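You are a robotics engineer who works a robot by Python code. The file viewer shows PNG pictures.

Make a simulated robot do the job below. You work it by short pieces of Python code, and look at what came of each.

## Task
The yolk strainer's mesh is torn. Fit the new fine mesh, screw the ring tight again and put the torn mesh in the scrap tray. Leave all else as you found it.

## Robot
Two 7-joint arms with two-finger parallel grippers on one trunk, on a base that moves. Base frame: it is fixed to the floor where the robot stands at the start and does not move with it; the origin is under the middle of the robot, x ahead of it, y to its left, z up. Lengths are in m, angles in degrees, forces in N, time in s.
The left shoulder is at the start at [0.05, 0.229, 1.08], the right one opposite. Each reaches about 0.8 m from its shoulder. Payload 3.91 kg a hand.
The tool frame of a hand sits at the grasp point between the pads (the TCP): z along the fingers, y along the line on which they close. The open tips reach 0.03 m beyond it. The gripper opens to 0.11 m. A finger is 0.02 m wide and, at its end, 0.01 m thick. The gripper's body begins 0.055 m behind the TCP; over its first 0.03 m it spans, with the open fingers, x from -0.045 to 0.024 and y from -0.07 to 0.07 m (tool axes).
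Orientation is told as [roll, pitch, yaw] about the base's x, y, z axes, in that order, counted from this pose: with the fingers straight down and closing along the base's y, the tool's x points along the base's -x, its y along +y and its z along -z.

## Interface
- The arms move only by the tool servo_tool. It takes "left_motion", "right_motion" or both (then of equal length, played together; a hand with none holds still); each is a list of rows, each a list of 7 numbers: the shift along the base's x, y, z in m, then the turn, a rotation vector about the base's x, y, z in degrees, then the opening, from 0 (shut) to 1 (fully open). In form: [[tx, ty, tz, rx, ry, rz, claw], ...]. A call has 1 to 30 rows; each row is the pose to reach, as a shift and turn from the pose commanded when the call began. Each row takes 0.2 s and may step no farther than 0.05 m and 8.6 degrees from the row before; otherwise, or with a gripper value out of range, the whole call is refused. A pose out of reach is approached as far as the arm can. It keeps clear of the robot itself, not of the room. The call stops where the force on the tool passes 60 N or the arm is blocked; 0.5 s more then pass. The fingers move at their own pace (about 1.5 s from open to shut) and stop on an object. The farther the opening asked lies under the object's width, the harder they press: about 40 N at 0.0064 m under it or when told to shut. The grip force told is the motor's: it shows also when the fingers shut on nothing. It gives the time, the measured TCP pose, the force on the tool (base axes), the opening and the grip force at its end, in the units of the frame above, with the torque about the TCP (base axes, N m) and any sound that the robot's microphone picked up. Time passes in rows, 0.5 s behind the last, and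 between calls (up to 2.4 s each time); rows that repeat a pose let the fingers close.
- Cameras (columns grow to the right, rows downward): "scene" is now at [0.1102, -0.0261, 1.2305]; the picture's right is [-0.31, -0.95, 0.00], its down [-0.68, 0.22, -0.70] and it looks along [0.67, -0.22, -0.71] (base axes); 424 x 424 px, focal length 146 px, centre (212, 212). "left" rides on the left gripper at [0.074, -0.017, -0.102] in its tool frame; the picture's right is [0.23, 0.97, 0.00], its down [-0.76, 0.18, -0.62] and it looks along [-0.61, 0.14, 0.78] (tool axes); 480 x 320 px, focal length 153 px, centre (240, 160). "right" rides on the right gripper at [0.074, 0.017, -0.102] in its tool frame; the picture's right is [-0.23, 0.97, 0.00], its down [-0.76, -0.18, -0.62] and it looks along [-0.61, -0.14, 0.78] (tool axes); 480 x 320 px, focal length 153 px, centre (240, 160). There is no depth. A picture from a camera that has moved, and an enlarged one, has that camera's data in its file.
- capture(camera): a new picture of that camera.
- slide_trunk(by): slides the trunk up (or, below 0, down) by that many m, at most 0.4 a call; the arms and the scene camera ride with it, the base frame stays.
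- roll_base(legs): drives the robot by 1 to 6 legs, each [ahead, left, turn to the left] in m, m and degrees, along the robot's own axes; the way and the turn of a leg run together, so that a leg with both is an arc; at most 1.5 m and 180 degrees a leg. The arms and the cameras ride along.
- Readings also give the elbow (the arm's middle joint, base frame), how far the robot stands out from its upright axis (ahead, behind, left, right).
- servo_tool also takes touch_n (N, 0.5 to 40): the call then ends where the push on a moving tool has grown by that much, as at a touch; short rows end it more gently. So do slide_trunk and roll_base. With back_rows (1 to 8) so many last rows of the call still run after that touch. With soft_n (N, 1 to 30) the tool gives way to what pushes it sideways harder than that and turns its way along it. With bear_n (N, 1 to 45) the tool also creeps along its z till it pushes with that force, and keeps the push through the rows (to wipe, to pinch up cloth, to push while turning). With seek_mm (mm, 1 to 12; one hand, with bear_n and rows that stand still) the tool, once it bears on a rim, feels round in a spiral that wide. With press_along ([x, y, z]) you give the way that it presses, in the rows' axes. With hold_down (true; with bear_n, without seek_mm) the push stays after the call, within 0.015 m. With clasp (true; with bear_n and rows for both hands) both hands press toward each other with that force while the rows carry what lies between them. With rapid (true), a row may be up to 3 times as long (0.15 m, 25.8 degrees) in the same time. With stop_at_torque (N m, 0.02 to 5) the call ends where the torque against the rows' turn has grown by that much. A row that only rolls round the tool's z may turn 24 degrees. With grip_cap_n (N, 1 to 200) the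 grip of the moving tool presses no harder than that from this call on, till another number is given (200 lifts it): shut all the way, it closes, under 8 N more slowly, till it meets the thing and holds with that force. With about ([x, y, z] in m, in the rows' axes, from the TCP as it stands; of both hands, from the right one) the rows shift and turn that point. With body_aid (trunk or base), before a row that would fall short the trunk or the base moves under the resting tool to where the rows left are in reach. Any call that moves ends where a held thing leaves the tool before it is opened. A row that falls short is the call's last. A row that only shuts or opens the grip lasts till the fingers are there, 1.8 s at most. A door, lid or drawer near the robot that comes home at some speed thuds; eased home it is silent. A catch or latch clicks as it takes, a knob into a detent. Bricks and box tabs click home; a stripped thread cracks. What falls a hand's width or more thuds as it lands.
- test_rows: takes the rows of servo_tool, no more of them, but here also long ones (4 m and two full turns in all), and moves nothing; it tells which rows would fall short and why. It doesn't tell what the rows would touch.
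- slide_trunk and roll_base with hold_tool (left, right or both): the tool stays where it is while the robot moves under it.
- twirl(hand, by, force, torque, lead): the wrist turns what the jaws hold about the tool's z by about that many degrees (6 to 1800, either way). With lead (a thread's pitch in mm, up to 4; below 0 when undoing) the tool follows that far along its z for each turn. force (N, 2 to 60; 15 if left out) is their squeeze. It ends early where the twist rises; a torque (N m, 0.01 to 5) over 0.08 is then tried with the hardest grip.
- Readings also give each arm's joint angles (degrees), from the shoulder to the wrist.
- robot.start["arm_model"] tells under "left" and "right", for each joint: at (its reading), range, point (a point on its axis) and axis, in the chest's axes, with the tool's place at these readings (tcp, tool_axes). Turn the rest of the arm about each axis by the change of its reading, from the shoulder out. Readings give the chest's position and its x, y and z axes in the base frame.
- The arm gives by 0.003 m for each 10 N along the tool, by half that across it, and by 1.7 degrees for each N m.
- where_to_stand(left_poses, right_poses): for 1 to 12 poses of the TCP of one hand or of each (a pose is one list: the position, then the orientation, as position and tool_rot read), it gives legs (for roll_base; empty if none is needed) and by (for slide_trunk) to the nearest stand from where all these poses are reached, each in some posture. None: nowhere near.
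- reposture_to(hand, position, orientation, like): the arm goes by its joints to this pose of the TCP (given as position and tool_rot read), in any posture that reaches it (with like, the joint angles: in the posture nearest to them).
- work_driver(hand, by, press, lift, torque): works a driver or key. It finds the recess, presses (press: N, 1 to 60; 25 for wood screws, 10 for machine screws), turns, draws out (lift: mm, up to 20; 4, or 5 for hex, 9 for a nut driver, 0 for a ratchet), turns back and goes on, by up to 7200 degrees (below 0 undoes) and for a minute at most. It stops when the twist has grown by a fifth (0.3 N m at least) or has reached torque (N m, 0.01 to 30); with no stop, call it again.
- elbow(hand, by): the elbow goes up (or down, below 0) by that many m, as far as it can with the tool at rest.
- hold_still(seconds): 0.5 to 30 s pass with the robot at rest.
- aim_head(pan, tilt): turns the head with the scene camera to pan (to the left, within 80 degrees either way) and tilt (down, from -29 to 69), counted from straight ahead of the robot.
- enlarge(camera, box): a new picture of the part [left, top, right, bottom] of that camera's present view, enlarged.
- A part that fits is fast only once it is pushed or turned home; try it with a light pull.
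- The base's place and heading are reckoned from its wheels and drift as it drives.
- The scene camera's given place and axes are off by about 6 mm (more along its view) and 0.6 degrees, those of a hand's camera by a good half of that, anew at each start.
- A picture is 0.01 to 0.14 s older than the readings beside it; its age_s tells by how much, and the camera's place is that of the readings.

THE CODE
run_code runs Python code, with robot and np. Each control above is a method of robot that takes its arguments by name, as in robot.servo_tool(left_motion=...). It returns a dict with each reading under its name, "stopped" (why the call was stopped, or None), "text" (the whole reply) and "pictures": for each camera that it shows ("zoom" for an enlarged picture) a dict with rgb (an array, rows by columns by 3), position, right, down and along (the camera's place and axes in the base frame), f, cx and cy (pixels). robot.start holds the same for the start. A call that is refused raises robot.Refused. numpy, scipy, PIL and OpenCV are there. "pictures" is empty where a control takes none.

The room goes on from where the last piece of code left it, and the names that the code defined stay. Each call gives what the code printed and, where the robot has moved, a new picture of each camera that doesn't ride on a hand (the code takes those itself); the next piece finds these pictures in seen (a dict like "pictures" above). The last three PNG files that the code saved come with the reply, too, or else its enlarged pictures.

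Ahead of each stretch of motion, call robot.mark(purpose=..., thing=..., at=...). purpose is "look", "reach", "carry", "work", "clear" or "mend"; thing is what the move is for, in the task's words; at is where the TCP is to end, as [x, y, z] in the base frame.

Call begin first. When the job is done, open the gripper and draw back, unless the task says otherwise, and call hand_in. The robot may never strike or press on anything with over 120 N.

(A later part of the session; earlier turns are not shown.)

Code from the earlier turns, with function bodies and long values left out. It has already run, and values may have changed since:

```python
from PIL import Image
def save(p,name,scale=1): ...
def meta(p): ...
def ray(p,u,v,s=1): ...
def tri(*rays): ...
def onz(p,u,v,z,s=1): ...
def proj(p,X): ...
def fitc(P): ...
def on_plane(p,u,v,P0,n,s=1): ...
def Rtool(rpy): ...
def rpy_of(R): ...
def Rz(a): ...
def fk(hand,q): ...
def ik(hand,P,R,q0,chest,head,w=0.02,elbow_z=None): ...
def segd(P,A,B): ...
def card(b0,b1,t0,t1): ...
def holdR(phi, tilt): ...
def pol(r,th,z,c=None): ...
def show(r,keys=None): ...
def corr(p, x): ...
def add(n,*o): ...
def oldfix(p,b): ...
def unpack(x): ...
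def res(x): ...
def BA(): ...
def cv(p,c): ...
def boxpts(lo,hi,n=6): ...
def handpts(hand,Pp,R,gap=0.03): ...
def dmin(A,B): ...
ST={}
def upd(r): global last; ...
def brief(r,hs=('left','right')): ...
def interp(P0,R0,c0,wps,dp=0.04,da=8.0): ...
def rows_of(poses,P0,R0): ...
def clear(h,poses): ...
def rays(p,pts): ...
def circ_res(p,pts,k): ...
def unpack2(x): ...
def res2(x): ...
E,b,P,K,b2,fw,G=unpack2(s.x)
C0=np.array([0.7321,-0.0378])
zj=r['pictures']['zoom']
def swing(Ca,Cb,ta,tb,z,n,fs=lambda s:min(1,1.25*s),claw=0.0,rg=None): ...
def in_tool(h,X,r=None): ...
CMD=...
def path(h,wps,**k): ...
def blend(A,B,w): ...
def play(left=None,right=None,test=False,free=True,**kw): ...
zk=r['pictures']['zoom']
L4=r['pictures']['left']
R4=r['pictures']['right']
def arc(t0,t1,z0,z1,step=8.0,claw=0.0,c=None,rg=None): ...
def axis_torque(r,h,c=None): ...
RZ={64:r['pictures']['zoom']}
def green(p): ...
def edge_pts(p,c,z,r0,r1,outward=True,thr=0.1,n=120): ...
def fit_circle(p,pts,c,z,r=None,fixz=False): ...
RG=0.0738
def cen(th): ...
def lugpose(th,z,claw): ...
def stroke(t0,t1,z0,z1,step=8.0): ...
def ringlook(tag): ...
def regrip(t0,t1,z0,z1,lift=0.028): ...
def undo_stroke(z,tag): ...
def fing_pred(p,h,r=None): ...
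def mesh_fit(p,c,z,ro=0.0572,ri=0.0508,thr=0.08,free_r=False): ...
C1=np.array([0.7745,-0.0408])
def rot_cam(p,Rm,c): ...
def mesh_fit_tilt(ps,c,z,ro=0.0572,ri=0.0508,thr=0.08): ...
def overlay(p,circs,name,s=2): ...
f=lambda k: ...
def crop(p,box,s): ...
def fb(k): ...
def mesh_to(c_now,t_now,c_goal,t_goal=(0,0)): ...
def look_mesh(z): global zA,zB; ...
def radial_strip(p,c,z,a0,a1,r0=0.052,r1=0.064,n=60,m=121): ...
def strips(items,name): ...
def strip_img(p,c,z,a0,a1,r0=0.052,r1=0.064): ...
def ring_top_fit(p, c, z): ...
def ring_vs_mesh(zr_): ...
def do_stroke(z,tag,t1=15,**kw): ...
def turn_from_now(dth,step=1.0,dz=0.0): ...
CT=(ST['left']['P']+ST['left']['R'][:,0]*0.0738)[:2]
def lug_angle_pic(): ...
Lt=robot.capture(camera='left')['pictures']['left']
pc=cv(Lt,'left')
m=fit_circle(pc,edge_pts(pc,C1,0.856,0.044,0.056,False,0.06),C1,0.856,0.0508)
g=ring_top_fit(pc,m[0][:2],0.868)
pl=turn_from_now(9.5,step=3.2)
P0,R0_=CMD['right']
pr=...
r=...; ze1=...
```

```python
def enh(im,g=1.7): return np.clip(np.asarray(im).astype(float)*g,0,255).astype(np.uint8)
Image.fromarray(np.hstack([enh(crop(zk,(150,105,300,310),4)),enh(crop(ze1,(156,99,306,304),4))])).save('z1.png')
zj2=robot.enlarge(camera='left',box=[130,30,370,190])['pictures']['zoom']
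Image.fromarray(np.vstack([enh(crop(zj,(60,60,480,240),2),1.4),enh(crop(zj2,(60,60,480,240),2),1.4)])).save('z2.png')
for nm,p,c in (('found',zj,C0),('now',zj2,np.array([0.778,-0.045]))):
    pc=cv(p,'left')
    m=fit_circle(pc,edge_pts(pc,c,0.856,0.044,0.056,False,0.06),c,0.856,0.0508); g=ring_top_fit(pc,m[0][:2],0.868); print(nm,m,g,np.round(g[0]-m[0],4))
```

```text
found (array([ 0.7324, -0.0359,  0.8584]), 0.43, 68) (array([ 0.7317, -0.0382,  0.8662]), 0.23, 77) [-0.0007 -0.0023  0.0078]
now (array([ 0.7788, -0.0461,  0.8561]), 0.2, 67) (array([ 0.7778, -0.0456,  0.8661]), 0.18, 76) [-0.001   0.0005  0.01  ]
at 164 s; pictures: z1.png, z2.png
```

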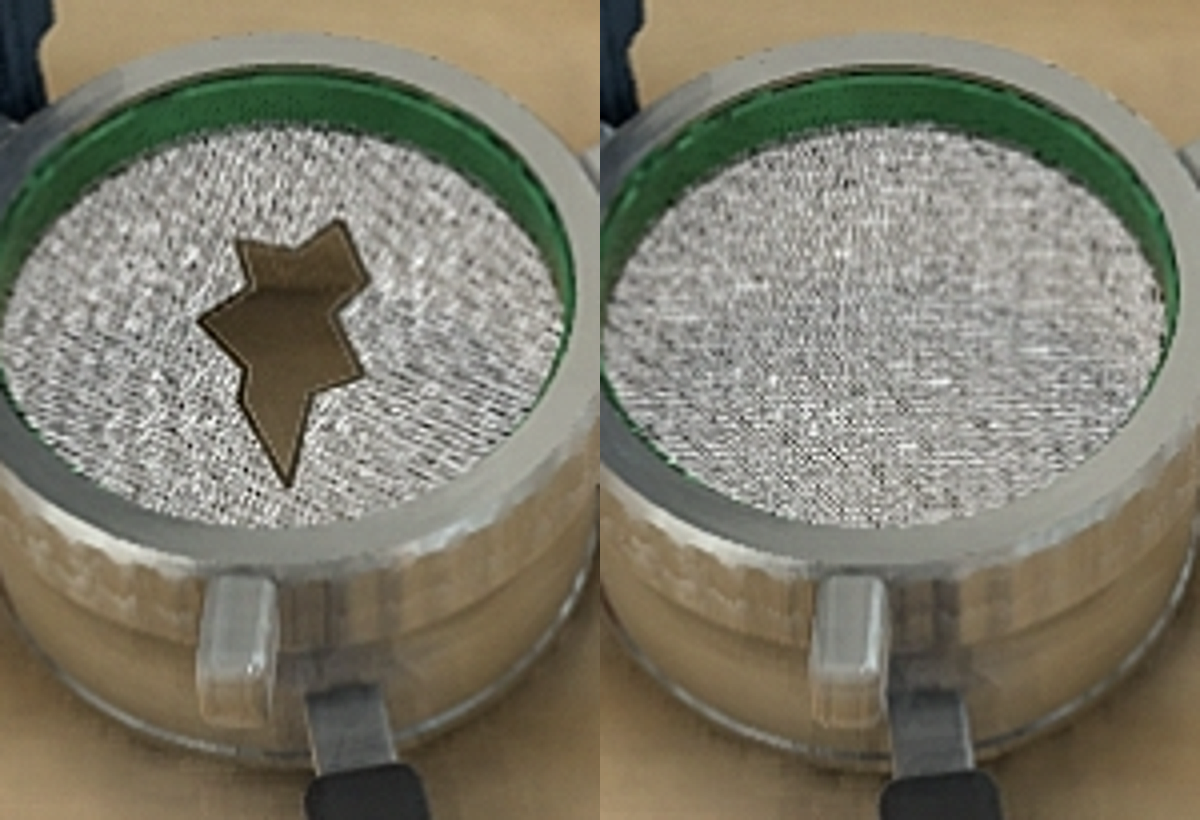

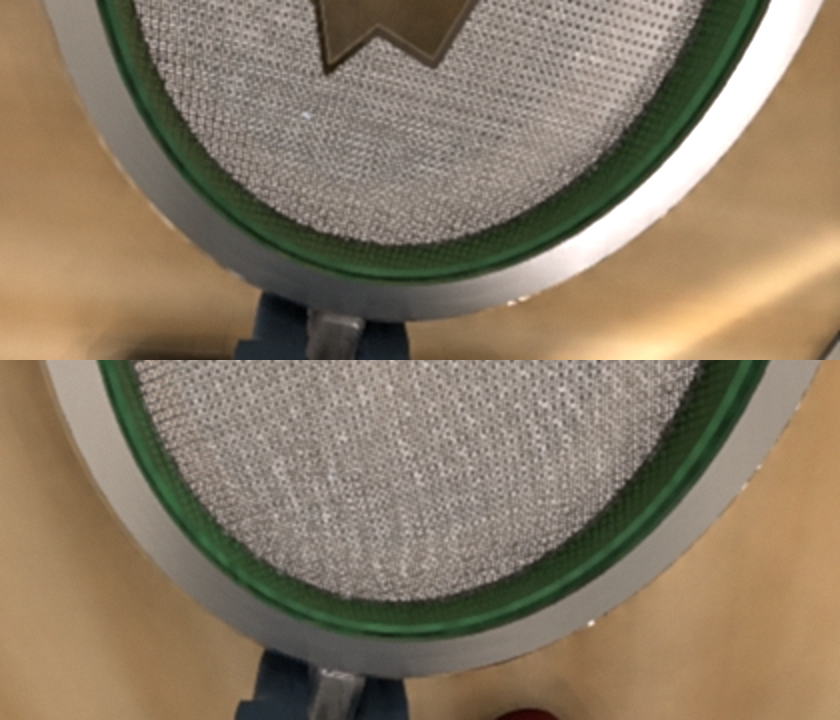

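```python
e1=cv(ze1,'scene'); hp=[onz(e1,u,v,0.830,2) for u,v in [(453,594),(512,588),(475,780),(536,773)]]
d=(hp[2]+hp[3]-hp[0]-hp[1])/2; hang=np.degrees(np.arctan2(d[1],d[0]))%360; print('handle',hang)
P0,R0_=CMD['left']; th0=rpy_of(R0_)[2]; Cs=(P0+R0_[:,0]*RG)[:2]; print(P0,th0,Cs)
th1=th0+(319.0-hang)
pl=swing(Cs,np.array([0.7318,-0.0375]),th0,th1,P0[2]+0.0003,15,fs=lambda s:max(0,1.25*s-0.25))
print(th1,clear('left',pl),play(left=pl,test=True))
robot.mark(purpose='carry',thing='yolk strainer (back as found)',at=[float(v) for v in pl[-1][0]])
r=play(left=pl,free=False); brief(r,['left'])
r=robot.enlarge(camera='scene',box=[170,175,240,245]); save(r['pictures']['zoom'],'z1.png',2)
```

```text
handle 201.696321052748
[0.79964003 0.027511   0.881     ] 71.5 [ 0.77622326 -0.04247432]
188.803678947252 0.06 every row is in reach
t 167.6 stopped: None chest [0.2846, -0.203, 1.2297]
  left [0.6586, -0.0509, 0.8794] [-0.2, -0.2, -171.5] F [-0.3, 0.7, 0.0] T [-0.08, 0.04, -0.01] gap 0.0114 grip 40.1 q [83.8, 24.4, -112.5, 102.3, -101.5, 67.1, 78.0] elb [0.5421, 0.2001, 1.1899]
  >> left joints allow a turn about the tool's z of: [250.0, -100.0]
at 168 s; pictures: scene, z1.png
```

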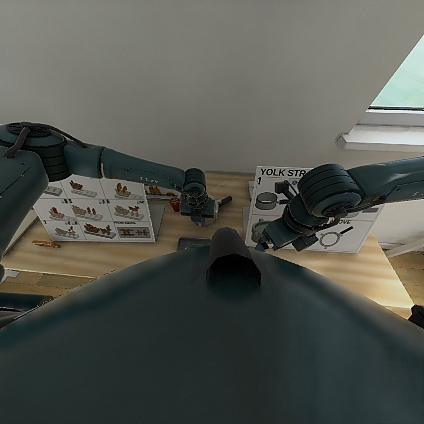

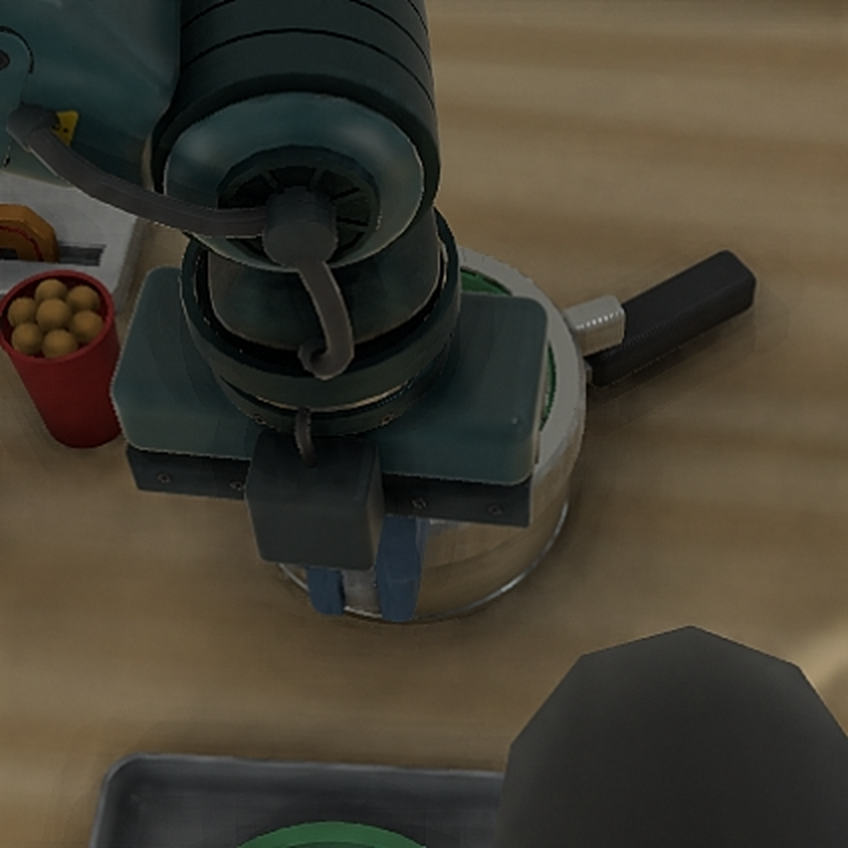

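```python
P0,R0_=CMD['left']; end=np.array([0.585,0.0,1.07])
pl=[(P0,R0_,0.25)]+interp(P0,R0_,0.25,[(P0+[0,0,0.04],R0_,0.25,2),([0.63,-0.035,0.99],R0_,0.6),(end,R0_,1.0)],dp=0.04)
print(clear('left',pl),play(left=pl,test=True))
robot.mark(purpose='clear',thing='yolk strainer',at=[float(v) for v in end])
r=play(left=pl); brief(r)
r=robot.enlarge(camera='scene',box=[165,170,245,250]); zfin=r['pictures']['zoom']; save(zfin,'z1.png',2)
r=robot.capture(camera='left'); Lf=r['pictures']['left']; save(Lf,'z2.png',2)
r=robot.capture(camera='right'); save(r['pictures']['right'],'z3.png',2)
fc=cv(zfin,'scene')
for n in ('cup','H_1','Y_FL'): print(n,np.round(2*proj(fc,P[n])))
print(np.round(2*proj(fc,[0.7322,-0.0378,0.8683])))
lc=cv(Lf,'left')
for n in ('Y_FL','Y_FR','Y_NL','Y_NR','T_card','T_sl'): print(n,np.round(2*proj(lc,P[n])))
```

```text
0.101 every row is in reach
t 170.0 stopped: None chest [0.2848, -0.2033, 1.2342]
  left [0.5866, 0.0004, 1.0694] [0.3, 0.0, -171.3] F [0.2, 0.3, -0.2] T [0.02, 0.0, 0.0] gap 0.1099 grip 0.0 q [105.3, 43.9, -100.8, 128.2, -81.4, 82.9, 79.5] elb [0.4719, 0.2777, 1.292]
  right [0.5818, -0.298, 0.9989] [0.8, -0.2, -141.0] F [-0.9, -0.4, 0.2] T [0.03, -0.01, -0.01] gap 0.1102 grip 0.0 q [97.4, 47.7, -108.9, 141.9, -97.8, 78.6, 67.1] elb [0.6437, -0.5832, 1.2529]
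  >> left joints allow a turn about the tool's z of: [250.0, -90.0]
cup [100. 336.]
H_1 [679. 275.]
Y_FL [158. 723.]
[398. 389.]
Y_FL [468. 161.]
Y_FR [597. 185.]
Y_NL [452. 279.]
Y_NR [555. 293.]
T_card [678. 210.]
T_sl [376. 158.]
at 170 s; pictures: scene, z1.png, z2.png, z3.png
```

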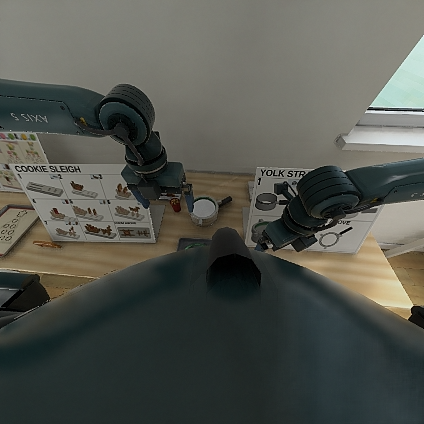

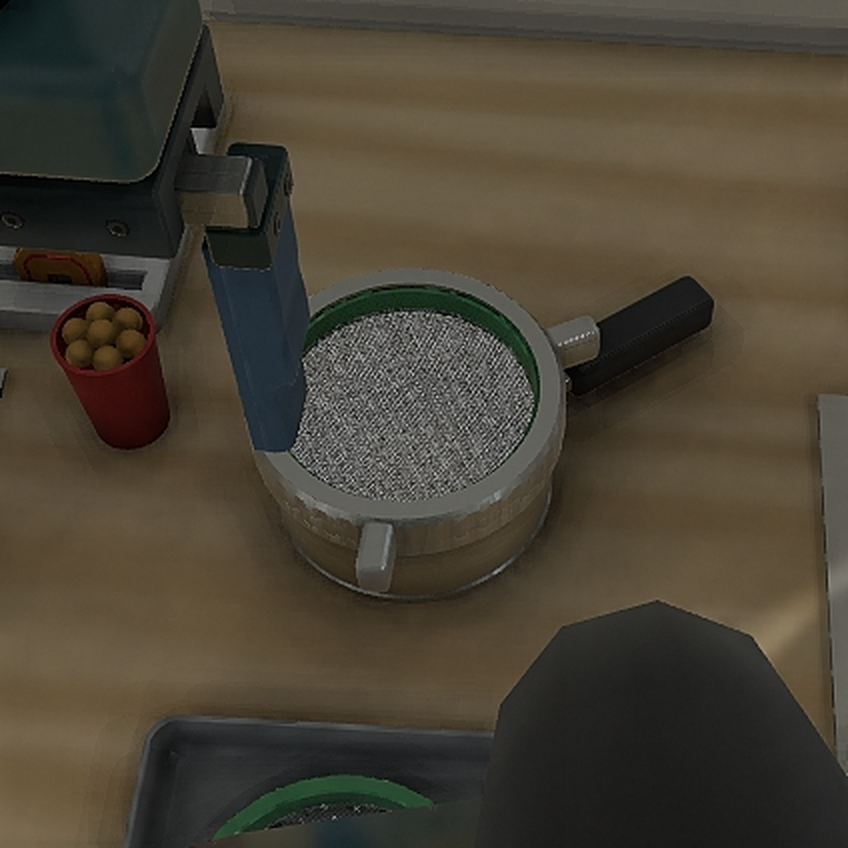

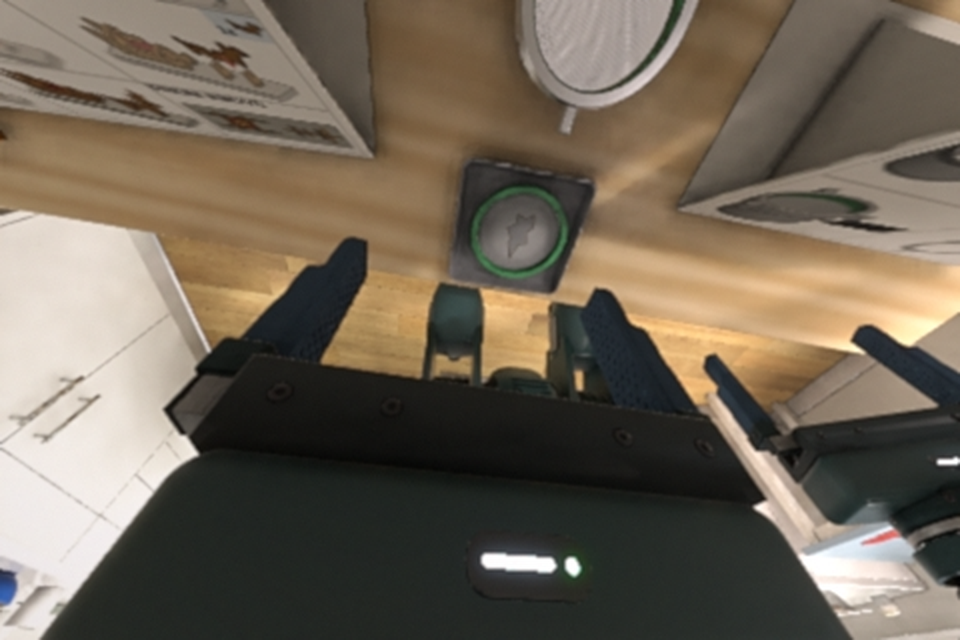

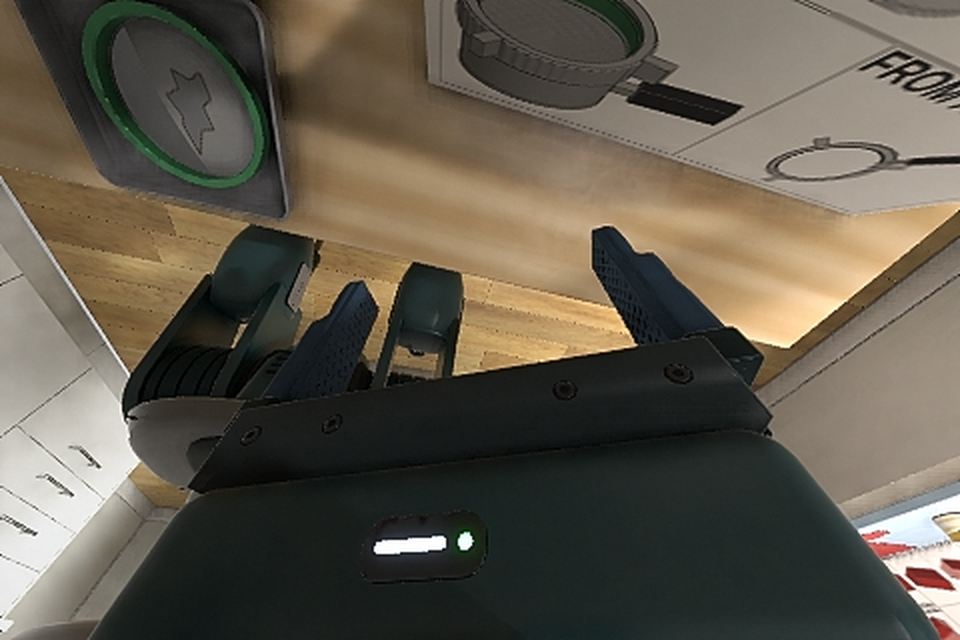

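Request:
hand_in()

```text
Handed in.
```

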